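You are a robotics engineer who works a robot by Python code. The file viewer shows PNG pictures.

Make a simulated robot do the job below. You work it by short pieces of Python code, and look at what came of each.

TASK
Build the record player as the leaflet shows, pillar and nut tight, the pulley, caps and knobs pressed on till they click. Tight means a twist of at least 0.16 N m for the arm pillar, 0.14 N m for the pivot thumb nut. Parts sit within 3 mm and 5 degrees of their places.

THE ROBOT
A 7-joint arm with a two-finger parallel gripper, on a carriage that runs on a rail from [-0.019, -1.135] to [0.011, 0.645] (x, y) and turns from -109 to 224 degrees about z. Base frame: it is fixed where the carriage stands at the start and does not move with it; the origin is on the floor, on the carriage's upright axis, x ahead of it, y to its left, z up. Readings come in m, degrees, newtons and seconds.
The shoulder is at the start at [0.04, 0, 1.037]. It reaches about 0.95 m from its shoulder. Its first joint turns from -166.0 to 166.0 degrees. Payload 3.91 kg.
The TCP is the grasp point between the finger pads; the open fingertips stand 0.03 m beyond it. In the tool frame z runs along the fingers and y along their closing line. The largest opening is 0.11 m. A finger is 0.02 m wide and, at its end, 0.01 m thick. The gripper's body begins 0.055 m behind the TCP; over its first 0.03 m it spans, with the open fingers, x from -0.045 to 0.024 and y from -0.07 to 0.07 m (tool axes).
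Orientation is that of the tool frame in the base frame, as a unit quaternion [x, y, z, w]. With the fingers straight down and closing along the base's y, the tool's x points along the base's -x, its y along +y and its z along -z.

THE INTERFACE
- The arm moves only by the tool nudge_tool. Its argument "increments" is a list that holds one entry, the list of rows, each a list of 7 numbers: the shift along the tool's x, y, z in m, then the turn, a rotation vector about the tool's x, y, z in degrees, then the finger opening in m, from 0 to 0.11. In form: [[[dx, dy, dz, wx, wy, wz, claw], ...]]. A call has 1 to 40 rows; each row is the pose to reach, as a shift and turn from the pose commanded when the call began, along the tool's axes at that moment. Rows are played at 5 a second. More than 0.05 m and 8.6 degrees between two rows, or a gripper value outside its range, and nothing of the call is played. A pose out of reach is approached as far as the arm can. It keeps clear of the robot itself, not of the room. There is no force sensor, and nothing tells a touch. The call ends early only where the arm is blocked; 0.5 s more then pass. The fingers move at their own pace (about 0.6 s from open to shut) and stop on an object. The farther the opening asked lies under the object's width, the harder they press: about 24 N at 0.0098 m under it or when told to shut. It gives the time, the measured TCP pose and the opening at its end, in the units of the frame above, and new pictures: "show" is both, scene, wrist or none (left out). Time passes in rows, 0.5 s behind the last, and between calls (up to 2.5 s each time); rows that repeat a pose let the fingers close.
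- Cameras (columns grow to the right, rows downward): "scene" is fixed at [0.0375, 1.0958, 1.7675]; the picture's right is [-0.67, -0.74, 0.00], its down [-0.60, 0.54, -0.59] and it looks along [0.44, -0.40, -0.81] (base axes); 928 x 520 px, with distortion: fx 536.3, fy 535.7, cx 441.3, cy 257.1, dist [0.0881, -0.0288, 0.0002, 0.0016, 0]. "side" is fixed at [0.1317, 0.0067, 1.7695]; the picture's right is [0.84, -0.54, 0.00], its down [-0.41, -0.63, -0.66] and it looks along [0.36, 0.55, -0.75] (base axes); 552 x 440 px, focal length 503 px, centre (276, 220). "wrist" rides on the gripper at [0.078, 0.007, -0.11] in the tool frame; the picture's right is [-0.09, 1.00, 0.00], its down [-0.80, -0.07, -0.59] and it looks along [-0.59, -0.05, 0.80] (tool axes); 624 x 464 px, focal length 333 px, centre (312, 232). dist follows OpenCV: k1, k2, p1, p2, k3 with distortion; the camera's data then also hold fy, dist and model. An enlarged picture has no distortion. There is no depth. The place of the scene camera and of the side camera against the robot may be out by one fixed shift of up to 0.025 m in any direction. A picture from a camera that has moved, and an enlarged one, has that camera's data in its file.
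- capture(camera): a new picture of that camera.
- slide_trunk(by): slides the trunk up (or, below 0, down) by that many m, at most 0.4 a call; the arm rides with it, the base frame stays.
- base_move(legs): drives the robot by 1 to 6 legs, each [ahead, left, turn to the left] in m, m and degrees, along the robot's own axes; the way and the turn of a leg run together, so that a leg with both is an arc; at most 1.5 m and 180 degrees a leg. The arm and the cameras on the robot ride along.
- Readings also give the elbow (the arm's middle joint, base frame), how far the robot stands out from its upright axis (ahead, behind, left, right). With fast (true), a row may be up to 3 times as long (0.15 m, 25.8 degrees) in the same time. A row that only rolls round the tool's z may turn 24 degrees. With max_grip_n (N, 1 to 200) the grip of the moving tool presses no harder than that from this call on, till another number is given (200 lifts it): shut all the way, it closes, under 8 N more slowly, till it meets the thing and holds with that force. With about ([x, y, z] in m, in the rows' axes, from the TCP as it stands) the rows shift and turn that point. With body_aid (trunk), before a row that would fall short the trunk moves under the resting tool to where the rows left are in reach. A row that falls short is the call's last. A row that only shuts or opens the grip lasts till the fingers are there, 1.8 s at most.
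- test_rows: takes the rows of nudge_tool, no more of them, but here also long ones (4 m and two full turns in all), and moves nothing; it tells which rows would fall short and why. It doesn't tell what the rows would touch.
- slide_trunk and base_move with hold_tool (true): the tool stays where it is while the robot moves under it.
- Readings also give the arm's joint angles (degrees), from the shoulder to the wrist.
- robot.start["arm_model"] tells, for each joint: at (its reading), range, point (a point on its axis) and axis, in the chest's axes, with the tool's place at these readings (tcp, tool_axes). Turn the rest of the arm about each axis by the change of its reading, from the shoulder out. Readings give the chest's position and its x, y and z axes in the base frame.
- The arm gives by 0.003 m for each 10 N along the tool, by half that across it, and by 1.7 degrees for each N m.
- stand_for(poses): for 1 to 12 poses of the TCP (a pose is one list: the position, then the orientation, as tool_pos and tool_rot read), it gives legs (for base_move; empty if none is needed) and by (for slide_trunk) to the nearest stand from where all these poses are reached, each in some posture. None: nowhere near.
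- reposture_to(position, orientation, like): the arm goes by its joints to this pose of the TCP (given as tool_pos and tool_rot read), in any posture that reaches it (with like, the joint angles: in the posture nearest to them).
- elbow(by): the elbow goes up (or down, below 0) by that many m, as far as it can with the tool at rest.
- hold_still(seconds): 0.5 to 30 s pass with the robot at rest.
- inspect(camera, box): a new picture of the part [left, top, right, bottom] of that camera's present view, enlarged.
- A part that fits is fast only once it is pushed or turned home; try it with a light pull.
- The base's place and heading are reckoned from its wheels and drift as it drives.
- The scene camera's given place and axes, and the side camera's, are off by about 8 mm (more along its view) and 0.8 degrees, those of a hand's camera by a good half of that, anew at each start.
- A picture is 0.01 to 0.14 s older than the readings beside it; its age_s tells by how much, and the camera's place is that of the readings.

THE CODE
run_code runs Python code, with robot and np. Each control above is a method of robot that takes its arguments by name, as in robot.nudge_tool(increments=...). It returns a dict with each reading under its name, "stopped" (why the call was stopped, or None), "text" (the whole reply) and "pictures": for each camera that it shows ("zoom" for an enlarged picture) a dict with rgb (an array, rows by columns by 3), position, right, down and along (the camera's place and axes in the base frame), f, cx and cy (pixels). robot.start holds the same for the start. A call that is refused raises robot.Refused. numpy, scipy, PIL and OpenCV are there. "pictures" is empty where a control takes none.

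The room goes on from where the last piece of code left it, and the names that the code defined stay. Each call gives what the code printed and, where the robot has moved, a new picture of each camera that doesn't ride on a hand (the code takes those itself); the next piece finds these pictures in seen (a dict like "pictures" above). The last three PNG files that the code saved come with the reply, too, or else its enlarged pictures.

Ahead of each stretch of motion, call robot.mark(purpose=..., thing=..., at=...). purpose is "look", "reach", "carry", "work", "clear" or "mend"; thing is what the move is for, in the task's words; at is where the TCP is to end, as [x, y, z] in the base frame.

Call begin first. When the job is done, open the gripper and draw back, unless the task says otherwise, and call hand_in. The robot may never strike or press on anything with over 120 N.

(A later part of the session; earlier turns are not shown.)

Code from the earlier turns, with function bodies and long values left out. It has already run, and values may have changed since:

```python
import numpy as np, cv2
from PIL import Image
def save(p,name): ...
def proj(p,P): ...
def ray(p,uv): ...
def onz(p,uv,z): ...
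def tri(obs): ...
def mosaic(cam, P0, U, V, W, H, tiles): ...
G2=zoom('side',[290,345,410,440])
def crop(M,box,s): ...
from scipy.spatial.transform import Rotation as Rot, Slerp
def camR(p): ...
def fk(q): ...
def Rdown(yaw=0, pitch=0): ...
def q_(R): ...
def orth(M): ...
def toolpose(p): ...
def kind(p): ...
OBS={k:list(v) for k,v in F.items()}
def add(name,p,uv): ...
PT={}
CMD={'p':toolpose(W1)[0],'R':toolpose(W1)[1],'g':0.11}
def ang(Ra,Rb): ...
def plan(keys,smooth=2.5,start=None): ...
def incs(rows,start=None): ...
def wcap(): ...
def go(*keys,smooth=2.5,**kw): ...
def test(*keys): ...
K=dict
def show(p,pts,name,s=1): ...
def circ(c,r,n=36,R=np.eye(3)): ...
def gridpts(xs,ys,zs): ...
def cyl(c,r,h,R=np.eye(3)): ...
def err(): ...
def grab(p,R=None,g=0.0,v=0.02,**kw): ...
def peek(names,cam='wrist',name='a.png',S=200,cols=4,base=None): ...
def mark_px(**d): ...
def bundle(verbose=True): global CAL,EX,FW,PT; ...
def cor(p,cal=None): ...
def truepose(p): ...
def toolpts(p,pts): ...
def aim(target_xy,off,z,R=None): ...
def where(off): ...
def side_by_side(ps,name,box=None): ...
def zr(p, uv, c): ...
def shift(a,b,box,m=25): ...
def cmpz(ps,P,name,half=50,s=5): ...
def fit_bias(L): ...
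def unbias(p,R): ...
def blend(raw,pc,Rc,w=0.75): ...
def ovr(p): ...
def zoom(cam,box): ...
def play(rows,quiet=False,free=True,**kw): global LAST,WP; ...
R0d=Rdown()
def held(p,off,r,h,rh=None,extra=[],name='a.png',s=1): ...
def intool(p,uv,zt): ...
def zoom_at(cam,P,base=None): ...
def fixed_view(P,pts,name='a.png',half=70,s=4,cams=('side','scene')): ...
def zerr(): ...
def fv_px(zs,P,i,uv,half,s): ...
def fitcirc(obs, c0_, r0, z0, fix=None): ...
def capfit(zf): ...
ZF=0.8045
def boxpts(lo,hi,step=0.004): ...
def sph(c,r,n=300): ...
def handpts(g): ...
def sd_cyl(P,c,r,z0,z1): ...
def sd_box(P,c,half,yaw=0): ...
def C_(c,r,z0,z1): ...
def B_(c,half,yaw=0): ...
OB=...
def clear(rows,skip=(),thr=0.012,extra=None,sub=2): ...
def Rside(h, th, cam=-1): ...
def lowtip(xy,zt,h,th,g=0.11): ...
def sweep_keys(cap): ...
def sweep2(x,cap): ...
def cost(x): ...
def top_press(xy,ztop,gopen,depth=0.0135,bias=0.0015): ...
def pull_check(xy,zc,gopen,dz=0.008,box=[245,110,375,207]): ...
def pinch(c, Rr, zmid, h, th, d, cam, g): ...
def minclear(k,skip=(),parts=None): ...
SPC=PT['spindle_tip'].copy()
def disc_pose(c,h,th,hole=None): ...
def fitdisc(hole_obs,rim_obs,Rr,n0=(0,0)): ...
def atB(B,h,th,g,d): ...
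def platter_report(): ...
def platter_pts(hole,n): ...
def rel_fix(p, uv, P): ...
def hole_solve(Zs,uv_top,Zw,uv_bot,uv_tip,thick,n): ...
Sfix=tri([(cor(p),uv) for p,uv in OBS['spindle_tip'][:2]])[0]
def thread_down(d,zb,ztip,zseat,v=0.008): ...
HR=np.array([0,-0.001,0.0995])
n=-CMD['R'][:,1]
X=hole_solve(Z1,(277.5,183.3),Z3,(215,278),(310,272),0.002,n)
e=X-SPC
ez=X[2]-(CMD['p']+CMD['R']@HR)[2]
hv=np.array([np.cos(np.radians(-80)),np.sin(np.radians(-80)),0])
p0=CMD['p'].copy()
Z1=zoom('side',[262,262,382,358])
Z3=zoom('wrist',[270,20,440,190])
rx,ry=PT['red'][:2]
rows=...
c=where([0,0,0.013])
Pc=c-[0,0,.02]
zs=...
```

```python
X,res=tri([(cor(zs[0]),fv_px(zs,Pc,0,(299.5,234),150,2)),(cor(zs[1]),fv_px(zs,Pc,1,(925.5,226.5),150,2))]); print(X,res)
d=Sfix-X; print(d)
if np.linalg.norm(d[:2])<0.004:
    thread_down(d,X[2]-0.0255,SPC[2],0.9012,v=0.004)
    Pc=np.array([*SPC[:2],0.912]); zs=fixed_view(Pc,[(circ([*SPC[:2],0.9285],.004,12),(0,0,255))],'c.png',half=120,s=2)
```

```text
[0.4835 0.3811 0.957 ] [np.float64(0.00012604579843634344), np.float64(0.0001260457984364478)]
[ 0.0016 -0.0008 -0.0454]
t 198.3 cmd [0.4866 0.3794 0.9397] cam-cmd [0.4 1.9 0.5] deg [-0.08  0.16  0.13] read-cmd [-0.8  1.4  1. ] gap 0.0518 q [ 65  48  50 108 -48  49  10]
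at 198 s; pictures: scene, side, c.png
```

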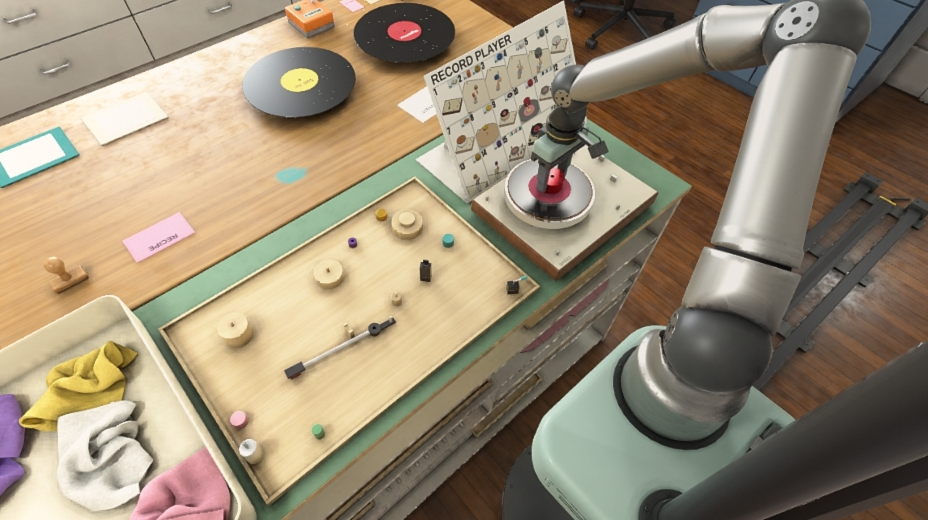

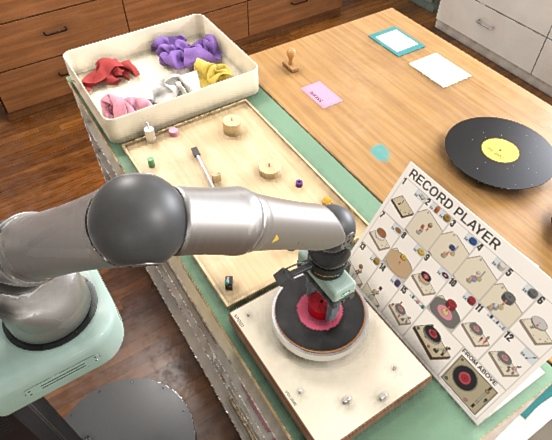

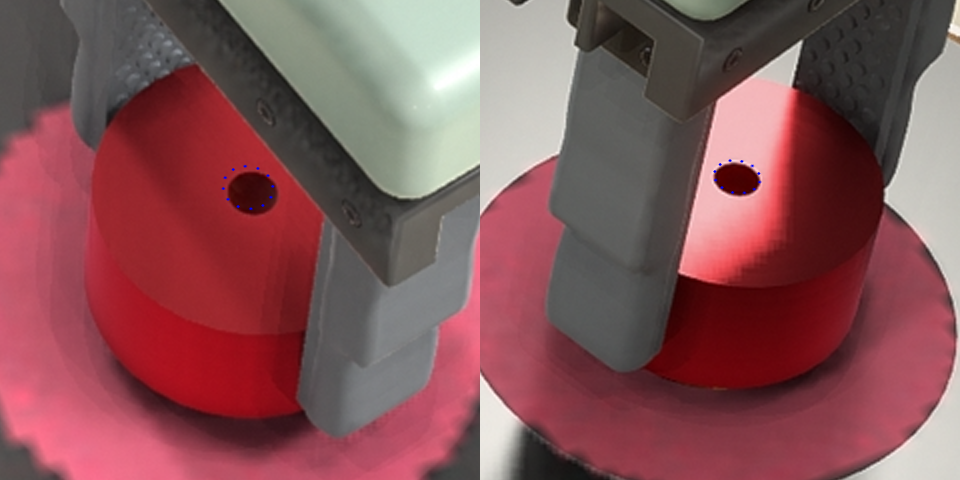

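```python
OB.pop('red'); OB['red2']=C_(SPC,.0265,.9,.928)
robot.mark(purpose='clear',thing='red record weight',at=[0.486,0.38,0.975])
go(K(g=0.066,hold=1.2),K(p=CMD['p']+[0,0,0.03],v=0.03),smooth=1.2,quiet=True)
robot.mark(purpose='reach',thing='arm rest',at=[0.529,0.695,0.858])
rows=plan([K(p=[0.49,0.42,0.985]),K(p=[0.525,0.66,0.945],R=Rdown(39.7),g=0.034),K(p=[0.529,0.695,0.912],v=0.025)]); clear(rows,skip=['red2']); play(rows)
Wr=zoom('wrist',[245,95,385,215]); save(Wr,'a.png')
Pc=np.array([*SPC[:2],0.912]); zs=fixed_view(Pc,[(circ([*SPC[:2],0.9278],.004,12),(0,0,255)),(cyl([*SPC[:2],0.9278],.0265,.025),(0,0,255))],'c.png',half=120,s=2)
```

```text
all clear | rows 12
t 202.4 cmd [0.529 0.695 0.912] cam-cmd [ 1.3  0.7 -2.3] deg [ 0.01  0.2  -0.27] read-cmd [ 0.5 -0.2 -0.2] gap 0.0336 q [ 31  54  54 110 -58  50  15]
at 202 s; pictures: scene, side, a.png, c.png
```

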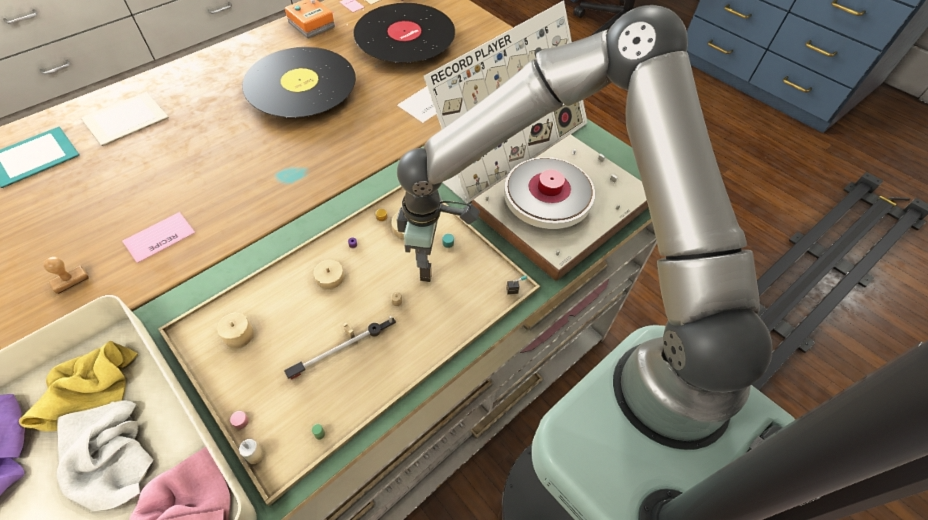

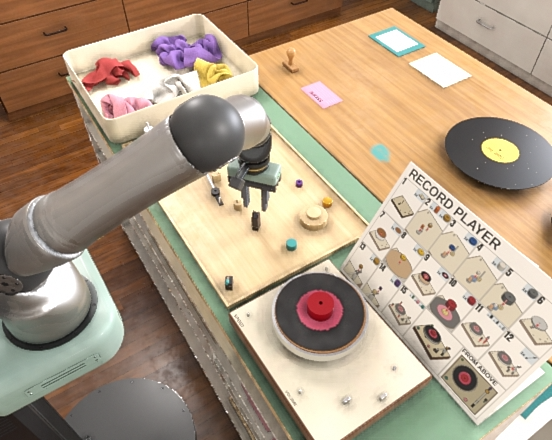

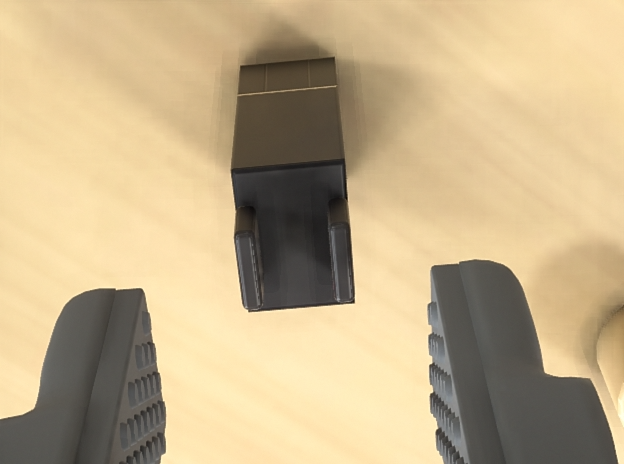

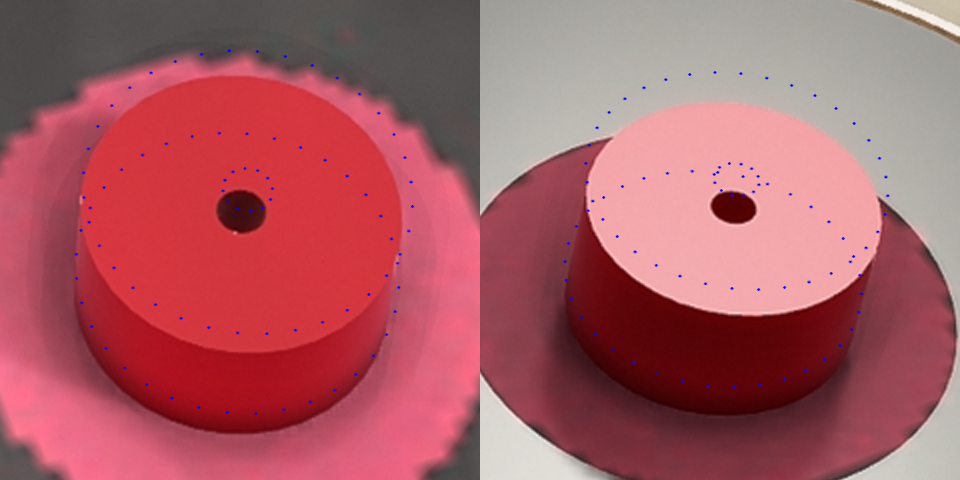

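```python
OB['red2']=C_(SPC,.0265,.895,.9205)
def rect(p,uvs,z):
    P=np.array([onz(cor(p),uv,z) for uv in uvs]); c=P.mean(0)
    a=(P[3]-P[0]+P[2]-P[1])/2; b=(P[1]-P[0]+P[2]-P[3])/2
    ya=np.degrees(np.arctan2(a[1],a[0])); yb=np.degrees(np.arctan2(b[1],b[0]))-90
    print('centre',c,'len',np.round(np.linalg.norm(a),4),'wid',np.round(np.linalg.norm(b),4),'yaw',round(ya,1),round(yb,1),'near mid',(P[0]+P[1])/2); return c,(ya+yb)/2
for z in (0.852,0.854): c,yw=rect(Wr,[(232,169),(345,159),(355,303),(247,311)],z)
print('foot',(onz(cor(Wr),(241,66),ZF)+onz(cor(Wr),(335,57),ZF))/2,np.linalg.norm(onz(cor(Wr),(241,66),ZF)-onz(cor(Wr),(335,57),ZF)))
print([onz(cor(Wr),uv,ZF)[:2] for uv in [(266,64),(309,60)]])
# tab corners from earlier wrist views
for k in ('tab_rest','tab_cue'):
    z=OBS[k][2][0]; print(k,PT[k])
zt=OBS['tab_rest'][2][0]; u,v=np.round(OBS['tab_rest'][2][1]).astype(int)
Image.fromarray(zt['rgb']).crop((u-130,v-170,u+170,v+110)).resize((600,560),Image.BICUBIC).save('a.png'); print(u-130,v-170)
```

```text
centre [0.5279 0.6946 0.852 ] len 0.022 wid 0.0159 yaw 39.5 39.8 near mid [0.5194 0.6876 0.852 ]
centre [0.5272 0.6941 0.854 ] len 0.0217 wid 0.0157 yaw 39.5 39.8 near mid [0.5188 0.6872 0.854 ]
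foot [0.5199 0.6879 0.8045] 0.015864315035009523
[array([0.5224, 0.6851]), array([0.5177, 0.6906])]
tab_rest [0.4293 0.2195 0.8606]
tab_cue [0.4891 0.1884 0.8611]
110 82
at 202 s; pictures: a.png
```

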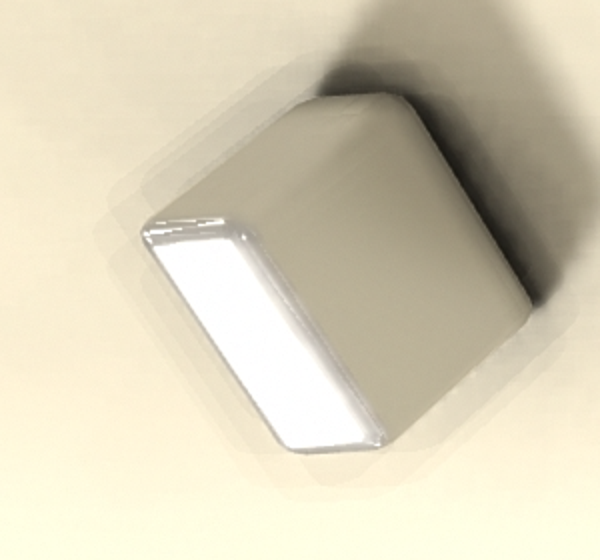

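```python
c,yw=rect(Wr,[(232,169),(345,159),(355,303),(247,311)],0.8513)
p=aim(c,[0,0,0.06],0.856)
grab([p[0],p[1],0.857],v=0.02)
OB.pop('rest')
tx_,ty_=PT['tab_rest'][:2]; YAW=-0.45
robot.mark(purpose='carry',thing='arm rest',at=[tx_,ty_,0.90])
go(K(p=[p[0],p[1],0.91],v=0.03),K(p=[0.49,0.60,0.99],R=Rdown(25)),K(p=[tx_,ty_+0.07,0.995],R=Rdown(YAW)),K(p=[tx_,ty_,0.97]),K(p=[tx_,ty_,0.93],v=0.02))
Wr2=WP; Wr=zoom('wrist',[245,75,375,172]); 
def boxedges(c,half,R,n=8):
    P=[]
    for ax in range(3):
        o=[i for i in range(3) if i!=ax]
        for s1 in (-1,1):
            for s2 in (-1,1):
                for f in np.linspace(-1,1,n):
                    v=np.zeros(3); v[ax]=f; v[o[0]]=s1; v[o[1]]=s2; P.append(v*half)
    return np.array(c)+np.array(P)@R.T
def tabpts(k): return boxedges(PT[k]-[0,0,.0065],np.array([.008,.003,.0065]),Rot.from_euler('z',YAW,degrees=True).as_matrix())
t,R=truepose(WP); RB=boxedges(t+R@[0,0,0.0515-0.0235],np.array([.011,.008,.0235]),R)
show(Wr,[(RB,(0,0,255)),(tabpts('tab_rest'),(255,0,0))],'a.png',s=1.5)
Pc=PT['tab_rest']+[0,0,.012]; zs=fixed_view(Pc,[(RB,(0,0,255)),(tabpts('tab_rest'),(255,0,0))],'c.png',half=75,s=4)
```

```text
centre [0.5281 0.6948 0.8513] len 0.0221 wid 0.016 yaw 39.5 39.8 near mid [0.5196 0.6878 0.8513]
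t 204.2 cmd [0.5279 0.6946 0.857 ] cam-cmd [2.4 1.3 0.2] deg [ 0.11  0.16 -0.26] read-cmd [0.9 0.4 0.9] gap 0.0152 q [ 28  58  49 109 -64  46  19]
t 208.3 cmd [0.4293 0.2195 0.93  ] cam-cmd [-1.4 -0.4 -1.7] deg [-0.05  0.16 -0.1 ] read-cmd [-1.4 -1.1  0.7] gap 0.0153 q [ 79  54  48  96 -49  54 -11]
at 208 s; pictures: scene, side, a.png, c.png
```

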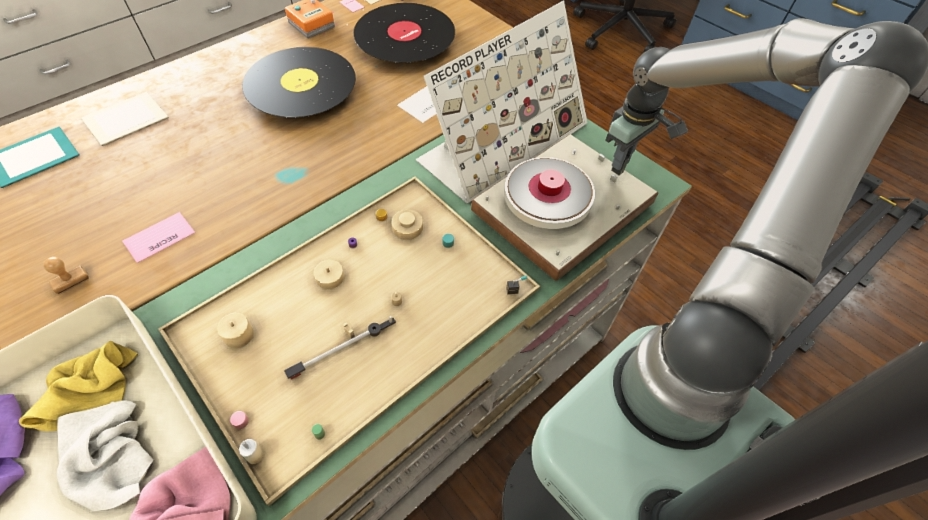

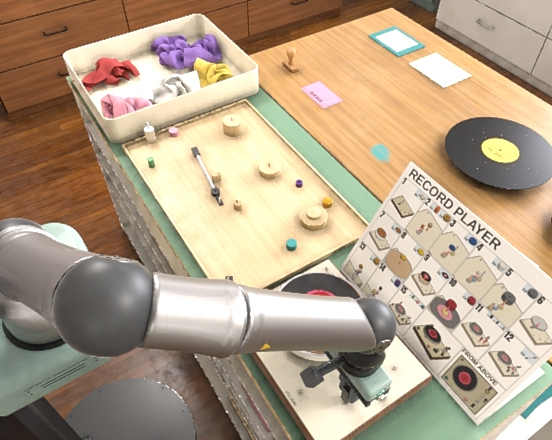

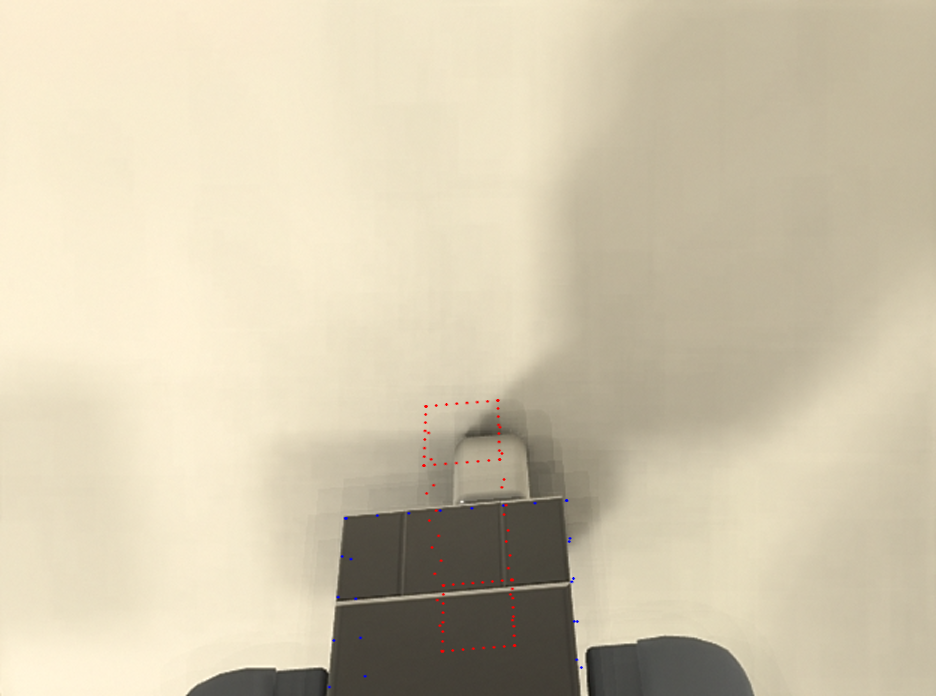

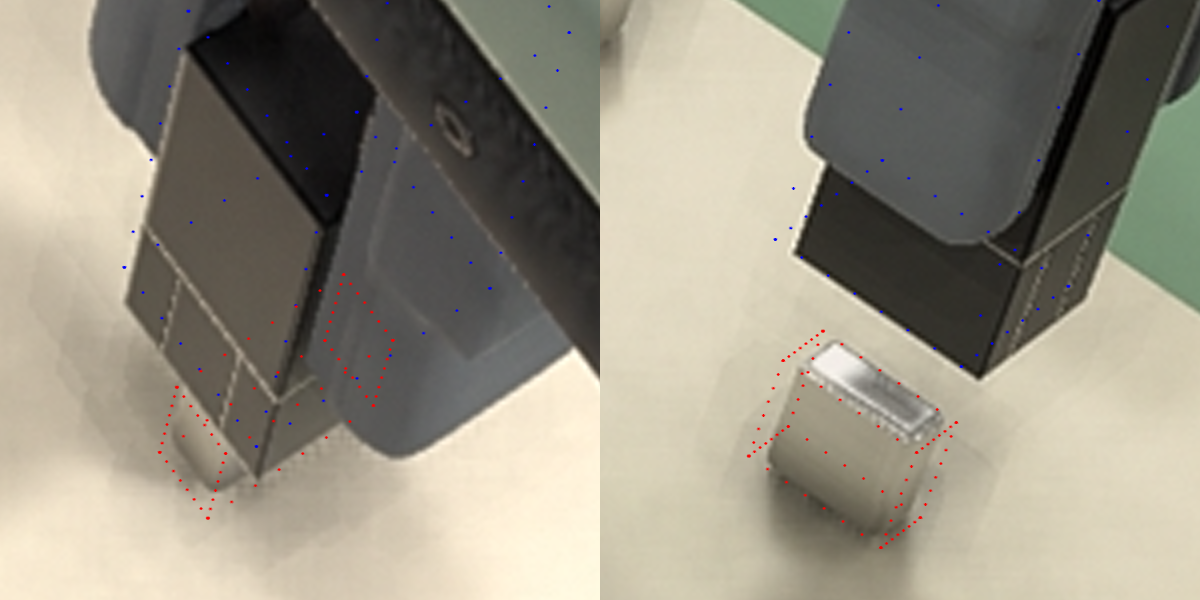

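```python
f=lambda i,uv:(cor(zs[i]),fv_px(zs,Pc,i,uv,75,4))
A_,ra=tri([f(0,(125,301)),f(1,(979,380))]); B_c,rb=tri([f(0,(258,481)),f(1,(1087,298))]); print(A_,B_c,ra,rb,np.linalg.norm(A_-B_c))
C_c=onz(*f(1,(794,253)),(A_[2]+B_c[2])/2); print(C_c,np.linalg.norm(C_c-A_),np.degrees(np.arctan2(*(C_c-A_)[[1,0]])))
Rz=Rot.from_euler('z',YAW,degrees=True).as_matrix()
cb=(A_+B_c)/2+Rz@[0.011,0,0]
Tfix=tri([f(1,(872,389)),(cor(G2),(262,255))])[0]; print('bottom centre',cb,'tab',Tfix,PT['tab_rest'],'d',Tfix-cb)
tc=[onz(*f(1,uv),Tfix[2]) for uv in [(803,362),(833,340),(943,417),(913,441)]]; print(np.array(tc))
# wrist cross-check
nb=intool(Wr,(455/1.5,506/1.5),0.0515); t,R=truepose(WP); print('wrist: rest near-bottom mid',t+R@nb,'tab near-top mid',onz(cor(Wr),(493/1.5,500/1.5),0.8605),'tab near foot',onz(cor(Wr),(491/1.5,435/1.5),0.8475))
```

```text
[0.4168 0.2259 0.8763] [0.4166 0.2098 0.8764] [np.float64(0.0002433967467388476), np.float64(0.0002433967467388618)] [np.float64(0.0002453291941944484), np.float64(0.0002453291941944608)] 0.01610368782915649
[0.4384 0.2258 0.8763] 0.021619408606105443 -0.22301664661284878
bottom centre [0.4277 0.2177 0.8763] tab [0.4291 0.2194 0.8609] [0.4293 0.2195 0.8606] d [ 0.0014  0.0017 -0.0154]
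[[0.4357 0.2215 0.8609]
 [0.4357 0.2171 0.8609]
 [0.4224 0.2173 0.8609]
 [0.4223 0.222  0.8609]]
wrist: rest near-bottom mid [0.4177 0.2195 0.8781] tab near-top mid [0.4247 0.2218 0.8605] tab near foot [0.4243 0.2218 0.8475]
at 208 s; pictures: none, as the robot has not moved
```

```python
p=CMD['p']+[0.0015,0.002,0]; zb=0.8763
go(K(p=p-[0,0,zb-0.8635],v=0.007),K(p=p-[0,0,zb-0.856],v=0.003),smooth=1.2,free=False)
Wr=zoom('wrist',[245,75,375,172]); save(Wr,'a.png')
zs=fixed_view(PT['tab_rest'],[(tabpts('tab_rest'),(255,0,0))],'c.png',half=60,s=4)
```

```text
t 209.7 cmd [0.4308 0.2215 0.9097] cam-cmd [1.2 1.3 7.3] deg [-0.15  0.08 -0.07] read-cmd [1.4 2.6 6.3] gap 0.0153 q [ 78  56  48  96 -51  53  -9]
at 210 s; pictures: scene, side, a.png, c.png
```

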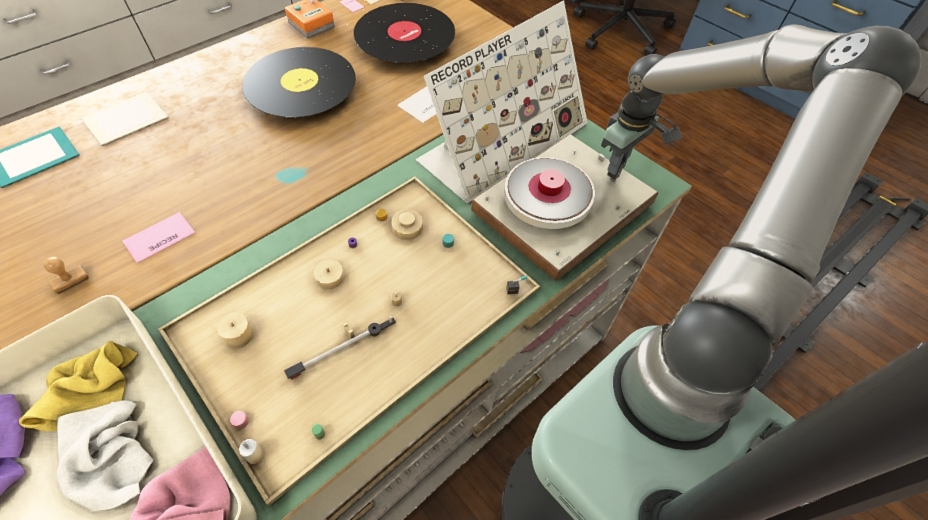

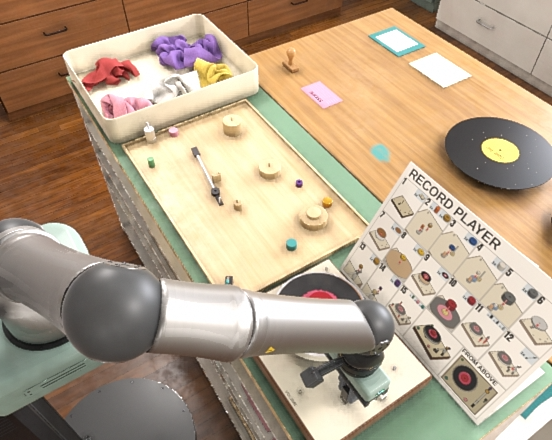

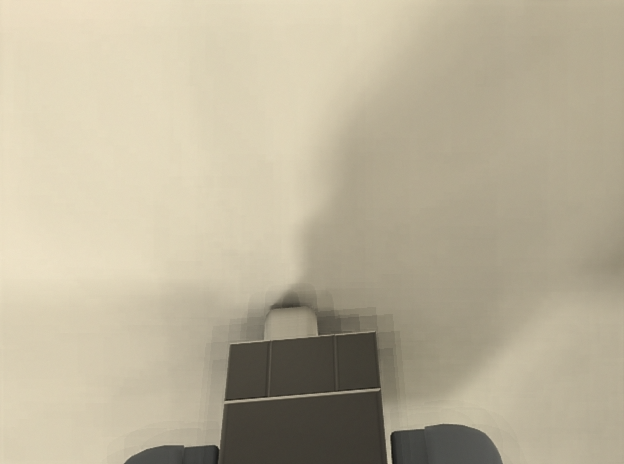

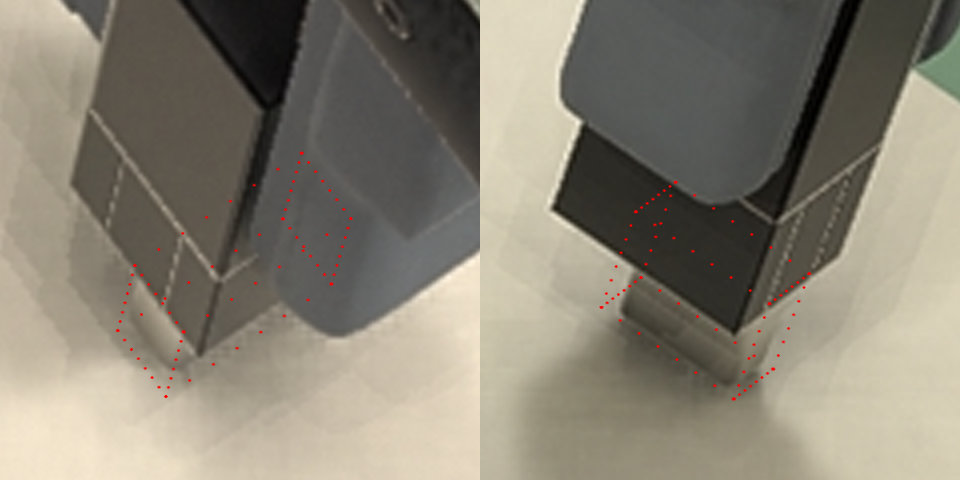

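```python
Pc=PT['tab_rest']
f=lambda i,uv:(cor(zs[i]),fv_px(zs,Pc,i,uv,60,4))
A_,ra=tri([f(0,(71,185)),f(1,(736,335))]); B_c,rb=tri([f(0,(199,358)),f(1,(841,255))])
cb=(A_+B_c)/2+Rz@[0.011,0,0]; print(A_,B_c,'d',Tfix-cb)
t,R=truepose(WP); nb=t+R@intool(Wr,(303,338),0.0515); zoff=nb[2]-0.8612
print('wrist: rest near-bottom mid',nb,'tab near foot',onz(cor(Wr),(291,307),0.8475+zoff), 'tab at edge',onz(cor(Wr),(291,338),0.856+zoff))
```

```text
[0.4204 0.2297 0.8621] [0.4203 0.2139 0.8623] d [-0.0022 -0.0023 -0.0012]
wrist: rest near-bottom mid [0.4208 0.2227 0.8655] tab near foot [0.4225 0.2211 0.8518] tab at edge [0.4228 0.2212 0.8603]
at 210 s; pictures: none, as the robot has not moved
```

```python
go(K(p=CMD['p']+[-0.0012,-0.0012,0.0085],v=0.004),smooth=1)
Wr=zoom('wrist',[245,75,375,172]); save(Wr,'a.png')
zs=fixed_view(PT['tab_rest'],[(tabpts('tab_rest'),(255,0,0))],'c.png',half=60,s=4)
```

```text
t 210.9 cmd [0.4296 0.2203 0.9182] cam-cmd [-0.3  1.4  0.6] deg [-0.11  0.12 -0.14] read-cmd [0.2 0.2 0.6] gap 0.0153 q [ 79  55  48  96 -50  53 -10]
at 211 s; pictures: scene, side, a.png, c.png
```

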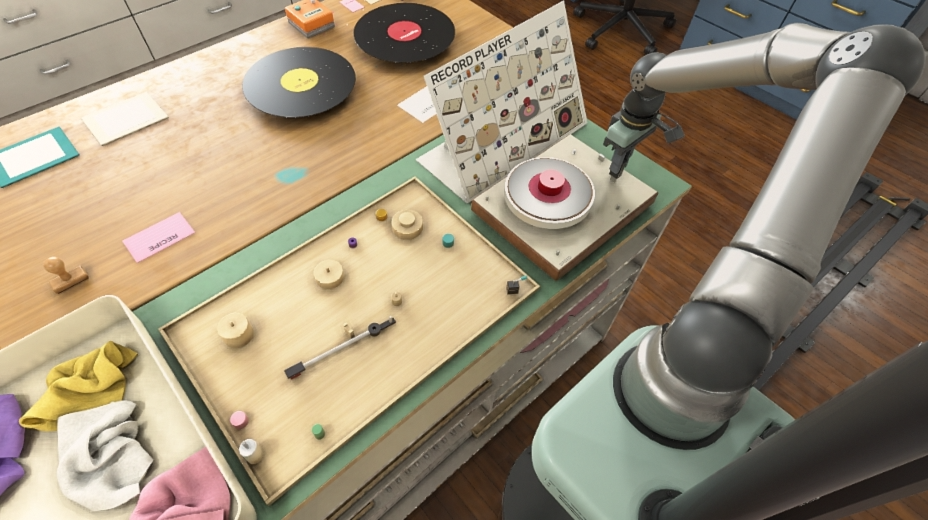

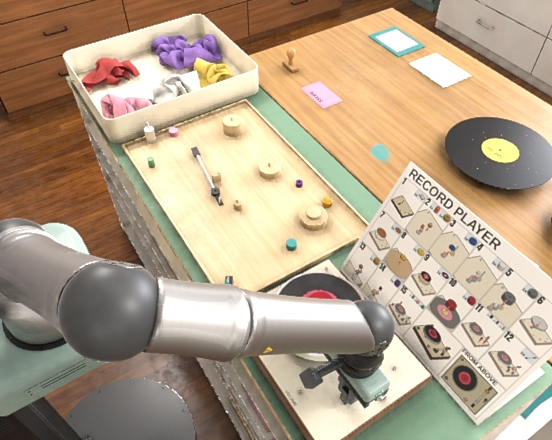

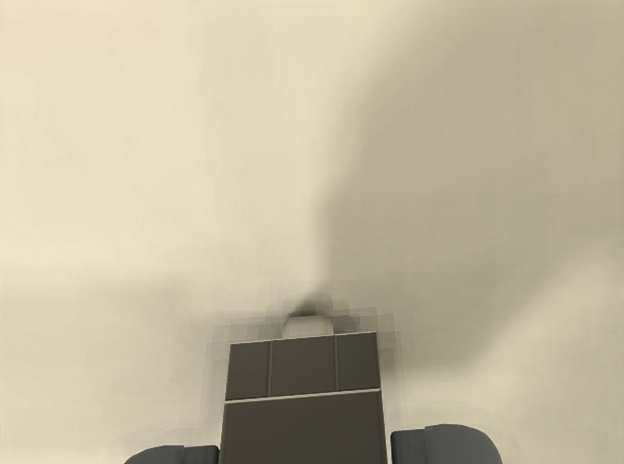

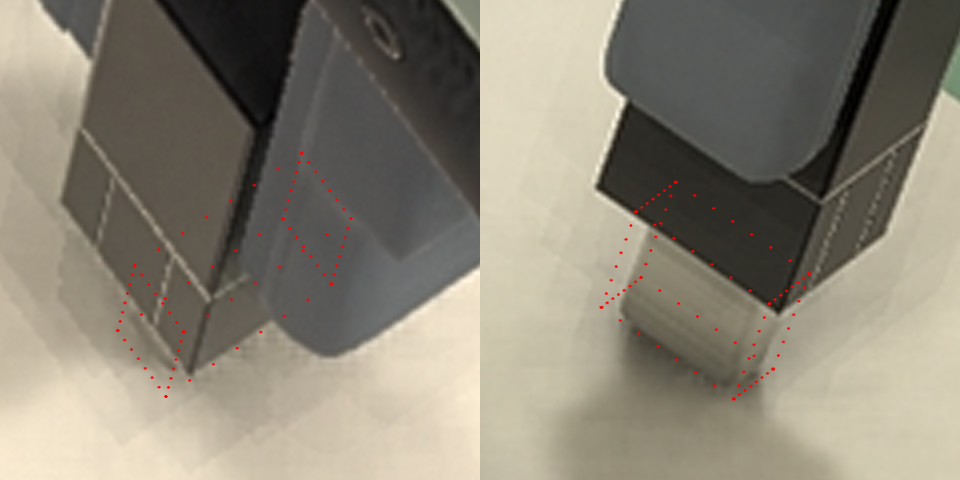

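```python
f=lambda i,uv:(cor(zs[i]),fv_px(zs,Pc,i,uv,60,4))
A_,ra=tri([f(0,(61,202)),f(1,(779,315))]); B_c,rb=tri([f(0,(190,375)),f(1,(886,235))])
cb=(A_+B_c)/2+Rz@[0.011,0,0]; print(A_,B_c,'d',Tfix-cb)
t,R=truepose(WP); nb=t+R@intool(Wr,(303,338),0.0515); zoff=nb[2]-cb[2]
tf=onz(cor(Wr),(307.5,316),0.8475+zoff); print('wrist: foot - near mid',tf-nb)
```

```text
[0.4177 0.2281 0.8658] [0.4175 0.2124 0.8661] d [ 0.0005 -0.0007 -0.005 ]
wrist: foot - near mid [ 0.0049  0.     -0.0184]
at 211 s; pictures: none, as the robot has not moved
```

```python
p=CMD['p']+[0.0,-0.0002,0]; zb=0.866
go(K(p=p-[0,0,zb-0.8565],v=0.002),smooth=1,free=False)
Wr=zoom('wrist',[245,75,375,172]); save(Wr,'a.png')
if zerr()<0.003:
    go(K(p=p-[0,0,zb-0.8455],v=0.004),smooth=1,free=False)
zs=fixed_view(PT['tab_rest'],[(tabpts('tab_rest'),(255,0,0))],'c.png',half=60,s=4)
```

```text
t 212.3 cmd [0.4296 0.2201 0.9087] cam-cmd [ 0.3 -0.5  0.7] deg [-0.17  0.12 -0.17] read-cmd [-0.4  0.5  0.3] gap 0.0153 q [ 78  56  48  96 -51  52  -9]
t 213.3 cmd [0.4296 0.2201 0.8977] cam-cmd [-0.5 -0.6  3.2] deg [ 0.14  0.15 -0.13] read-cmd [-0.9  1.2  4.2] gap 0.0153 q [ 78  57  47  96 -51  52  -9]
at 213 s; pictures: scene, side, a.png, c.png
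```

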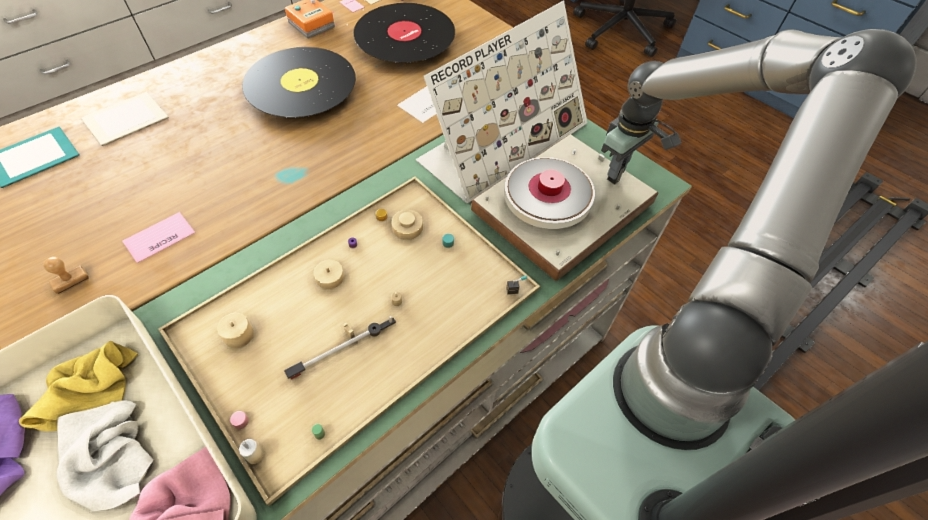

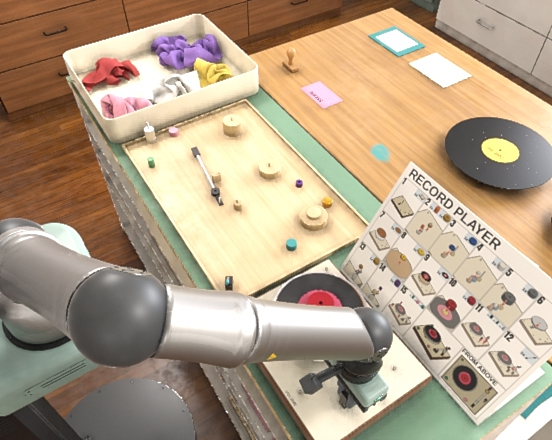

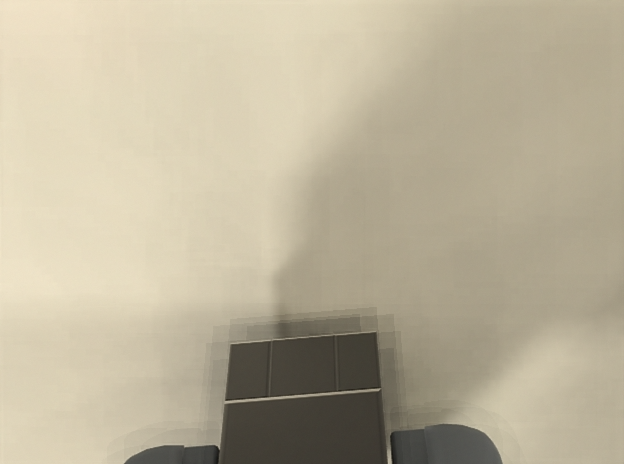

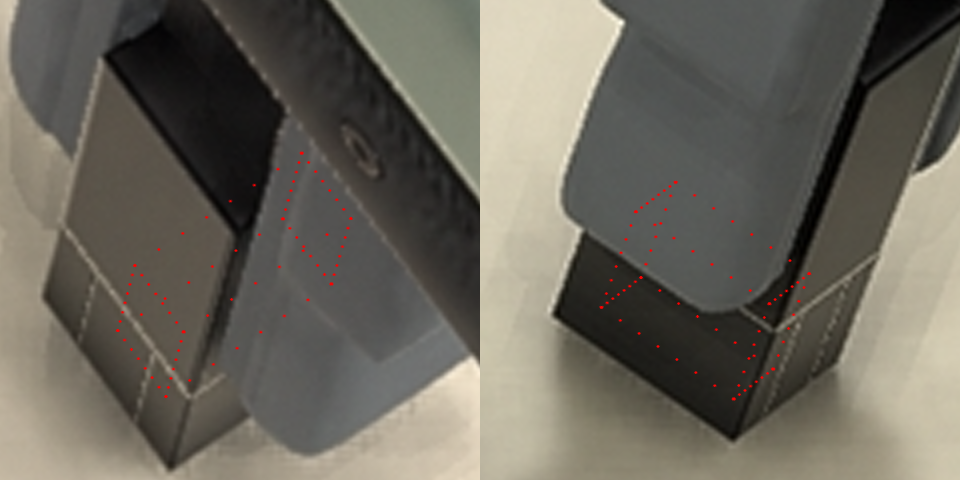

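```python
f=lambda i,uv:(cor(zs[i]),fv_px(zs,Pc,i,uv,60,4))
A_,ra=tri([f(0,(41,297)),f(1,(734,441))]); B_c,rb=tri([f(0,(171,471)),f(1,(838,363))]); print((A_+B_c)/2+Rz@[0.011,0,0])
OB['rest2']=B_([.429,.2195,.877],[.011,.008,.03])
robot.mark(purpose='clear',thing='arm rest',at=[0.43,0.22,0.96])
go(K(g=0.034,hold=1.2),K(p=CMD['p']+[0,0,0.045],v=0.03),smooth=1.2,quiet=True)
robot.mark(purpose='reach',thing='cue lever',at=[0.3874,0.5813,0.843])
rows=plan([K(p=[0.425,0.25,0.975]),K(p=[0.392,0.54,0.955],R=Rdown(54),g=0.036),K(p=[0.3874,0.5813,0.90],v=0.025)]); clear(rows); play(rows)
Wr=zoom('wrist',[235,60,395,200]); save(Wr,'a.png')
```

```text
[0.4286 0.2196 0.8482]
all clear | rows 14
t 218.1 cmd [0.3874 0.5813 0.9   ] cam-cmd [-0.6  2.   0.7] deg [0.03 0.04 0.1 ] read-cmd [0.1 1.8 1.7] gap 0.0366 q [ 54  44  55 138 -71  37   4]
at 218 s; pictures: scene, side, a.png
```

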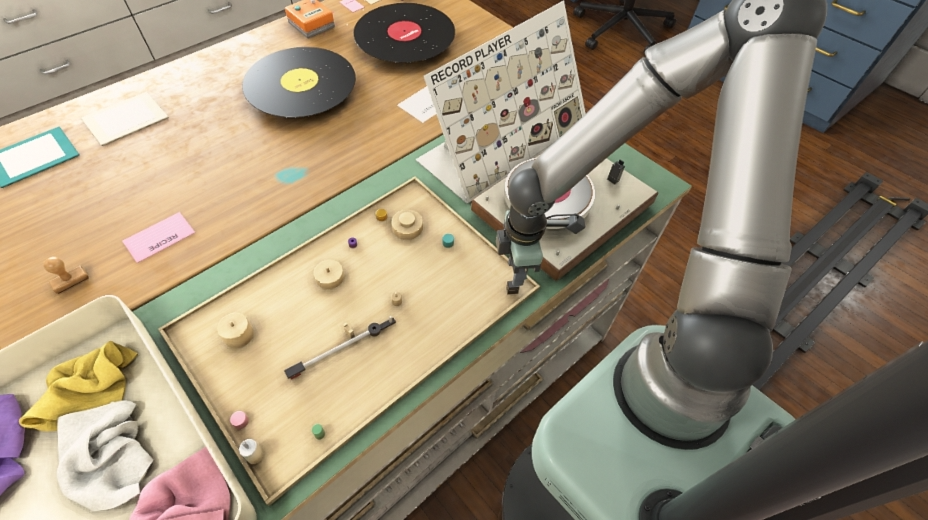

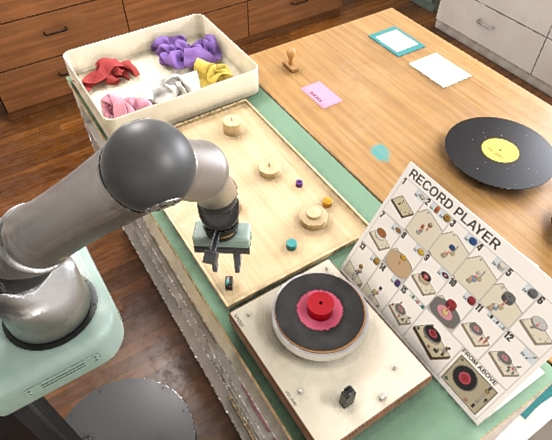

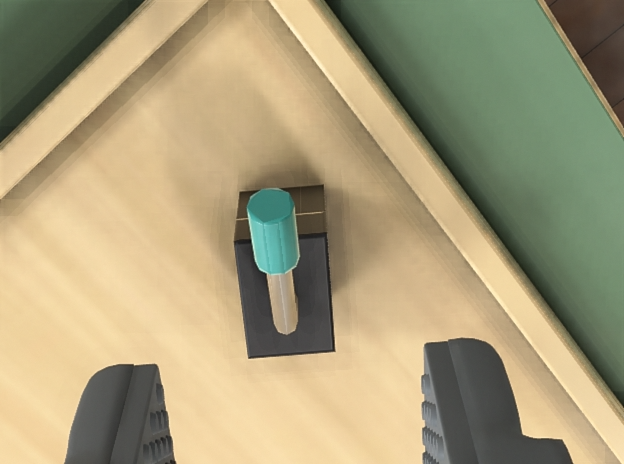

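```python
foot=(onz(cor(Wr),(240,192),ZF)+onz(cor(Wr),(324,185),ZF))/2; print('foot',foot)
c,yw=rect(Wr,[(235,241),(327,233),(335,351),(248,358)],0.8305)
p=aim(c,[0,0,0.07],0.845); p[:2]-=0.5*err()[:2]*0.75; print(p)
grab([p[0],p[1],0.8452],R=Rdown(yw),v=0.02)
for k in ('cue','lever'): OB.pop(k)
cx_,cy_=PT['tab_cue'][:2]
robot.mark(purpose='carry',thing='cue lever',at=[cx_,cy_,0.888])
go(K(p=[p[0],p[1],0.90],v=0.03),K(p=[0.40,0.52,0.975],R=Rdown(42)),K(p=[cx_-.01,cy_+0.05,0.985],R=Rdown(YAW)),K(p=[cx_,cy_,0.955]),K(p=[cx_,cy_,0.925],v=0.015),K(p=[cx_,cy_,0.9095],v=0.005))
Wr=zoom('wrist',[245,85,375,182]); save(Wr,'a.png')
Pc=PT['tab_cue']+[0,0,.004]; zs=fixed_view(Pc,[(tabpts('tab_cue'),(255,0,0))],'c.png',half=60,s=4)
```

```text
foot [0.3815 0.5714 0.8045]
centre [0.3878 0.58   0.8305] len 0.0217 wid 0.0157 yaw 53.7 54.3 near mid [0.3813 0.5712 0.8305]
[0.3881 0.5787 0.8448]
t 220.0 cmd [0.3881 0.5787 0.8452] cam-cmd [-0.5  1.8  0.9] deg [ 0.11 -0.1   0.17] read-cmd [0.8 2.6 0.8] gap 0.0152 q [ 48  51  46 136 -84  34  14]
t 224.6 cmd [0.4891 0.1884 0.9095] cam-cmd [0.5 0.7 1.3] deg [-0.17 -0.05 -0.16] read-cmd [0.8 1.5 1.6] gap 0.0152 q [ 71  62  46  80 -49  59 -14]
at 225 s; pictures: scene, side, a.png, c.png
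```

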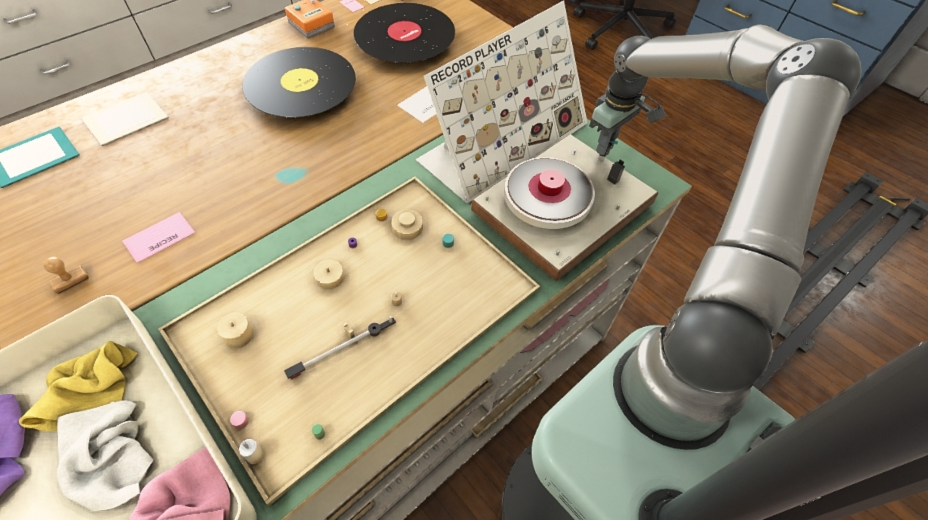

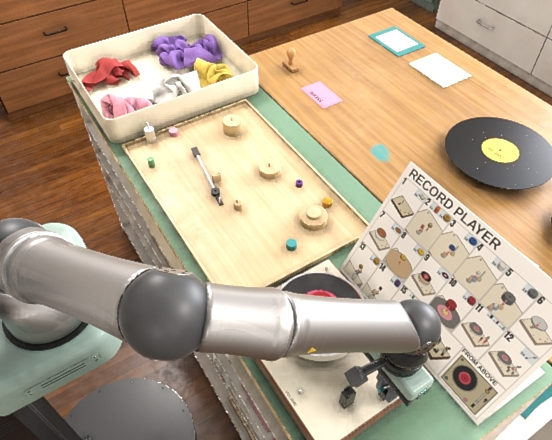

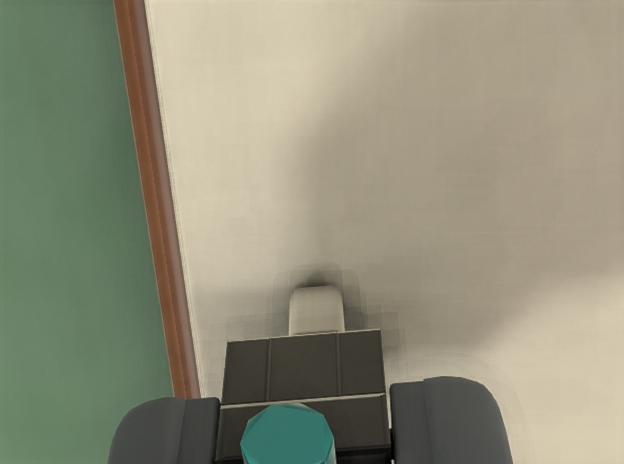

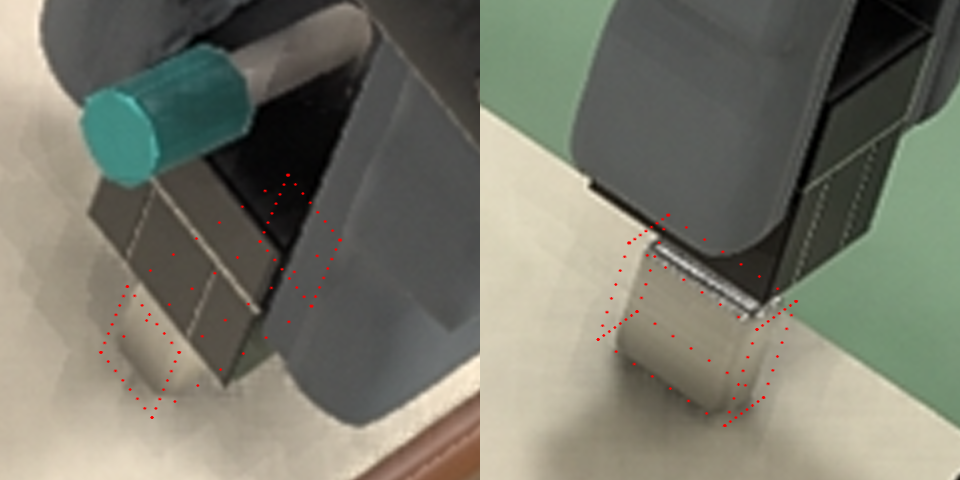

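```python
f=lambda i,uv:(cor(zs[i]),fv_px(zs,Pc,i,uv,60,4))
A_,ra=tri([f(0,(87,213)),f(1,(765,306))]); B_c,rb=tri([f(0,(225,387)),f(1,(869,233))])
cb=(A_+B_c)/2+Rz@[0.011,0,0]; Tc=tri([(cor(p),uv) for p,uv in OBS['tab_cue'][:2]])[0]; print(A_,B_c,ra,rb,'tab',Tc,PT['tab_cue'],'d',Tc-cb)
t,R=truepose(WP); nb=t+R@intool(Wr,(304,336),0.0412); zoff=nb[2]-cb[2]
tf=onz(cor(Wr),(316,286),0.8475+zoff); print('zoff',zoff,'wrist: foot - near mid',tf-nb)
```

```text
[0.4791 0.1958 0.8685] [0.479  0.18   0.8685] [np.float64(0.00023133228892876885), np.float64(0.00023133228892867653)] [np.float64(0.0003313188763341374), np.float64(0.0003313188763341199)] tab [0.4888 0.1883 0.8614] [0.4891 0.1884 0.8611] d [-0.0013  0.0005 -0.0071]
zoff 0.00011538148563627892 wrist: foot - near mid [ 0.0033  0.001  -0.021 ]
at 225 s; pictures: none, as the robot has not moved
```

```python
p=CMD['p']+[-0.0012,0.0007,0]; zb=0.8685
go(K(p=p-[0,0,0.003],v=0.002),K(p=p-[0,0,zb-0.857],v=0.002),smooth=1,free=False)
Wr=zoom('wrist',[245,85,375,182]); save(Wr,'a.png')
if zerr()<0.0032:
    go(K(p=p-[0,0,zb-0.8462],v=0.004),smooth=1,free=False)
zs=fixed_view(Pc,[(tabpts('tab_cue'),(255,0,0))],'c.png',half=60,s=4)
```

```text
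t 226.3 cmd [0.4879 0.1891 0.898 ] cam-cmd [0.7 0.1 0.9] deg [-0.08 -0.04 -0.19] read-cmd [0.8 0.4 1.5] gap 0.0152 q [ 71  63  46  81 -49  58 -14]
t 227.2 cmd [0.4879 0.1891 0.8872] cam-cmd [ 0.9 -1.1  2.9] deg [-0.17 -0.05 -0.24] read-cmd [-0.2 -0.5  3.5] gap 0.0152 q [ 71  64  46  80 -51  57 -13]
at 227 s; pictures: scene, side, a.png, c.png
```

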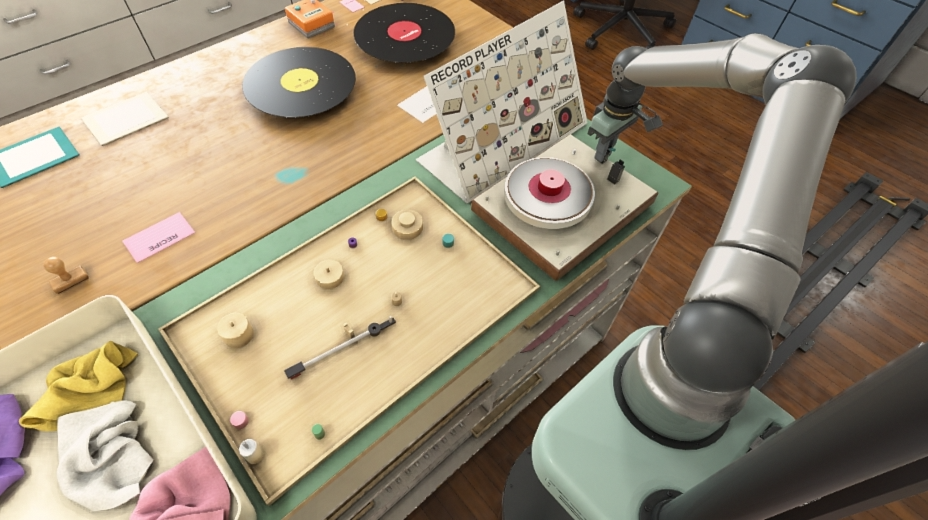

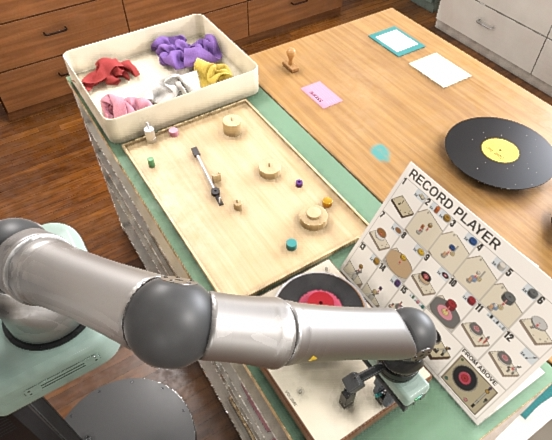

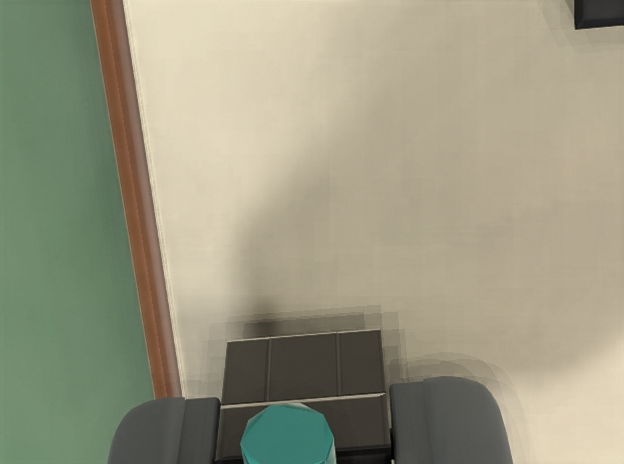

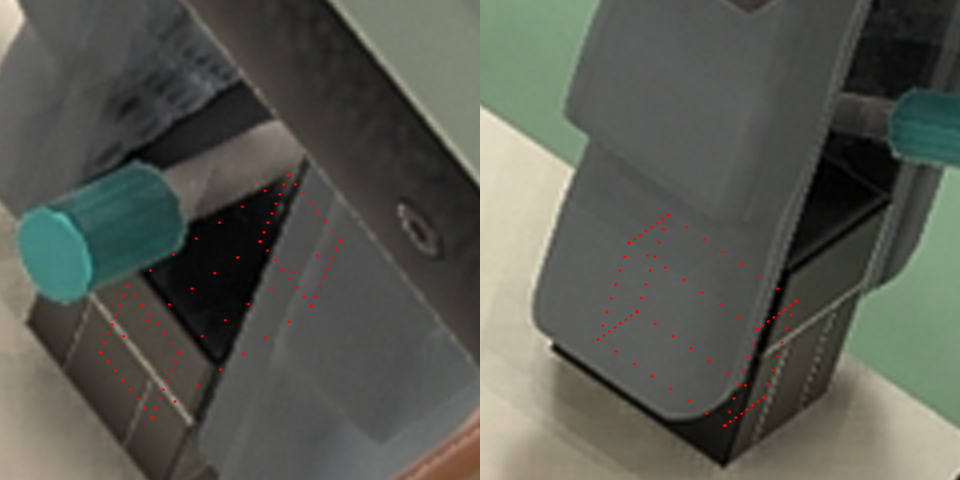

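```python
OB['cue2']=B_([.489,.1883,.86],[.011,.008,.0135]); OB['lever2']=B_([.476,.1883,.886],[.015,.004,.013])
robot.mark(purpose='clear',thing='cue lever',at=[0.488,0.189,0.95])
go(K(g=0.044,hold=1.2),K(p=CMD['p']+[0,0,0.05],v=0.03),smooth=1.2,quiet=True)
px,py=PT['pillar_tip'][:2]
robot.mark(purpose='reach',thing='arm pillar',at=[px,py,0.853])
rows=plan([K(p=[0.485,0.22,0.985]),K(p=[0.45,0.60,0.985],R=Rdown(40)),K(p=[px,py-0.04,0.955],R=Rdown(90)),K(p=[px,py,0.92],v=0.022)]); clear(rows); play(rows)
Wp=zoom('wrist',[240,85,390,215]); show(Wp,[(cyl([px,py,0.8535],.014,.049),(0,0,255)),(PT['pillar_tip'],(255,0,0))],'a.png',s=1.4)
```

```text
all clear | rows 28
t 234.8 cmd [0.4476 1.1408 0.92  ] cam-cmd [ 0.7 -0.4  1.2] deg [ 0.04  0.05 -0.12] read-cmd [ 0.4 -0.6  1.2] gap 0.0444 q [-25  72  60  68 -60  71  -7]
at 235 s; pictures: scene, side, a.png
```

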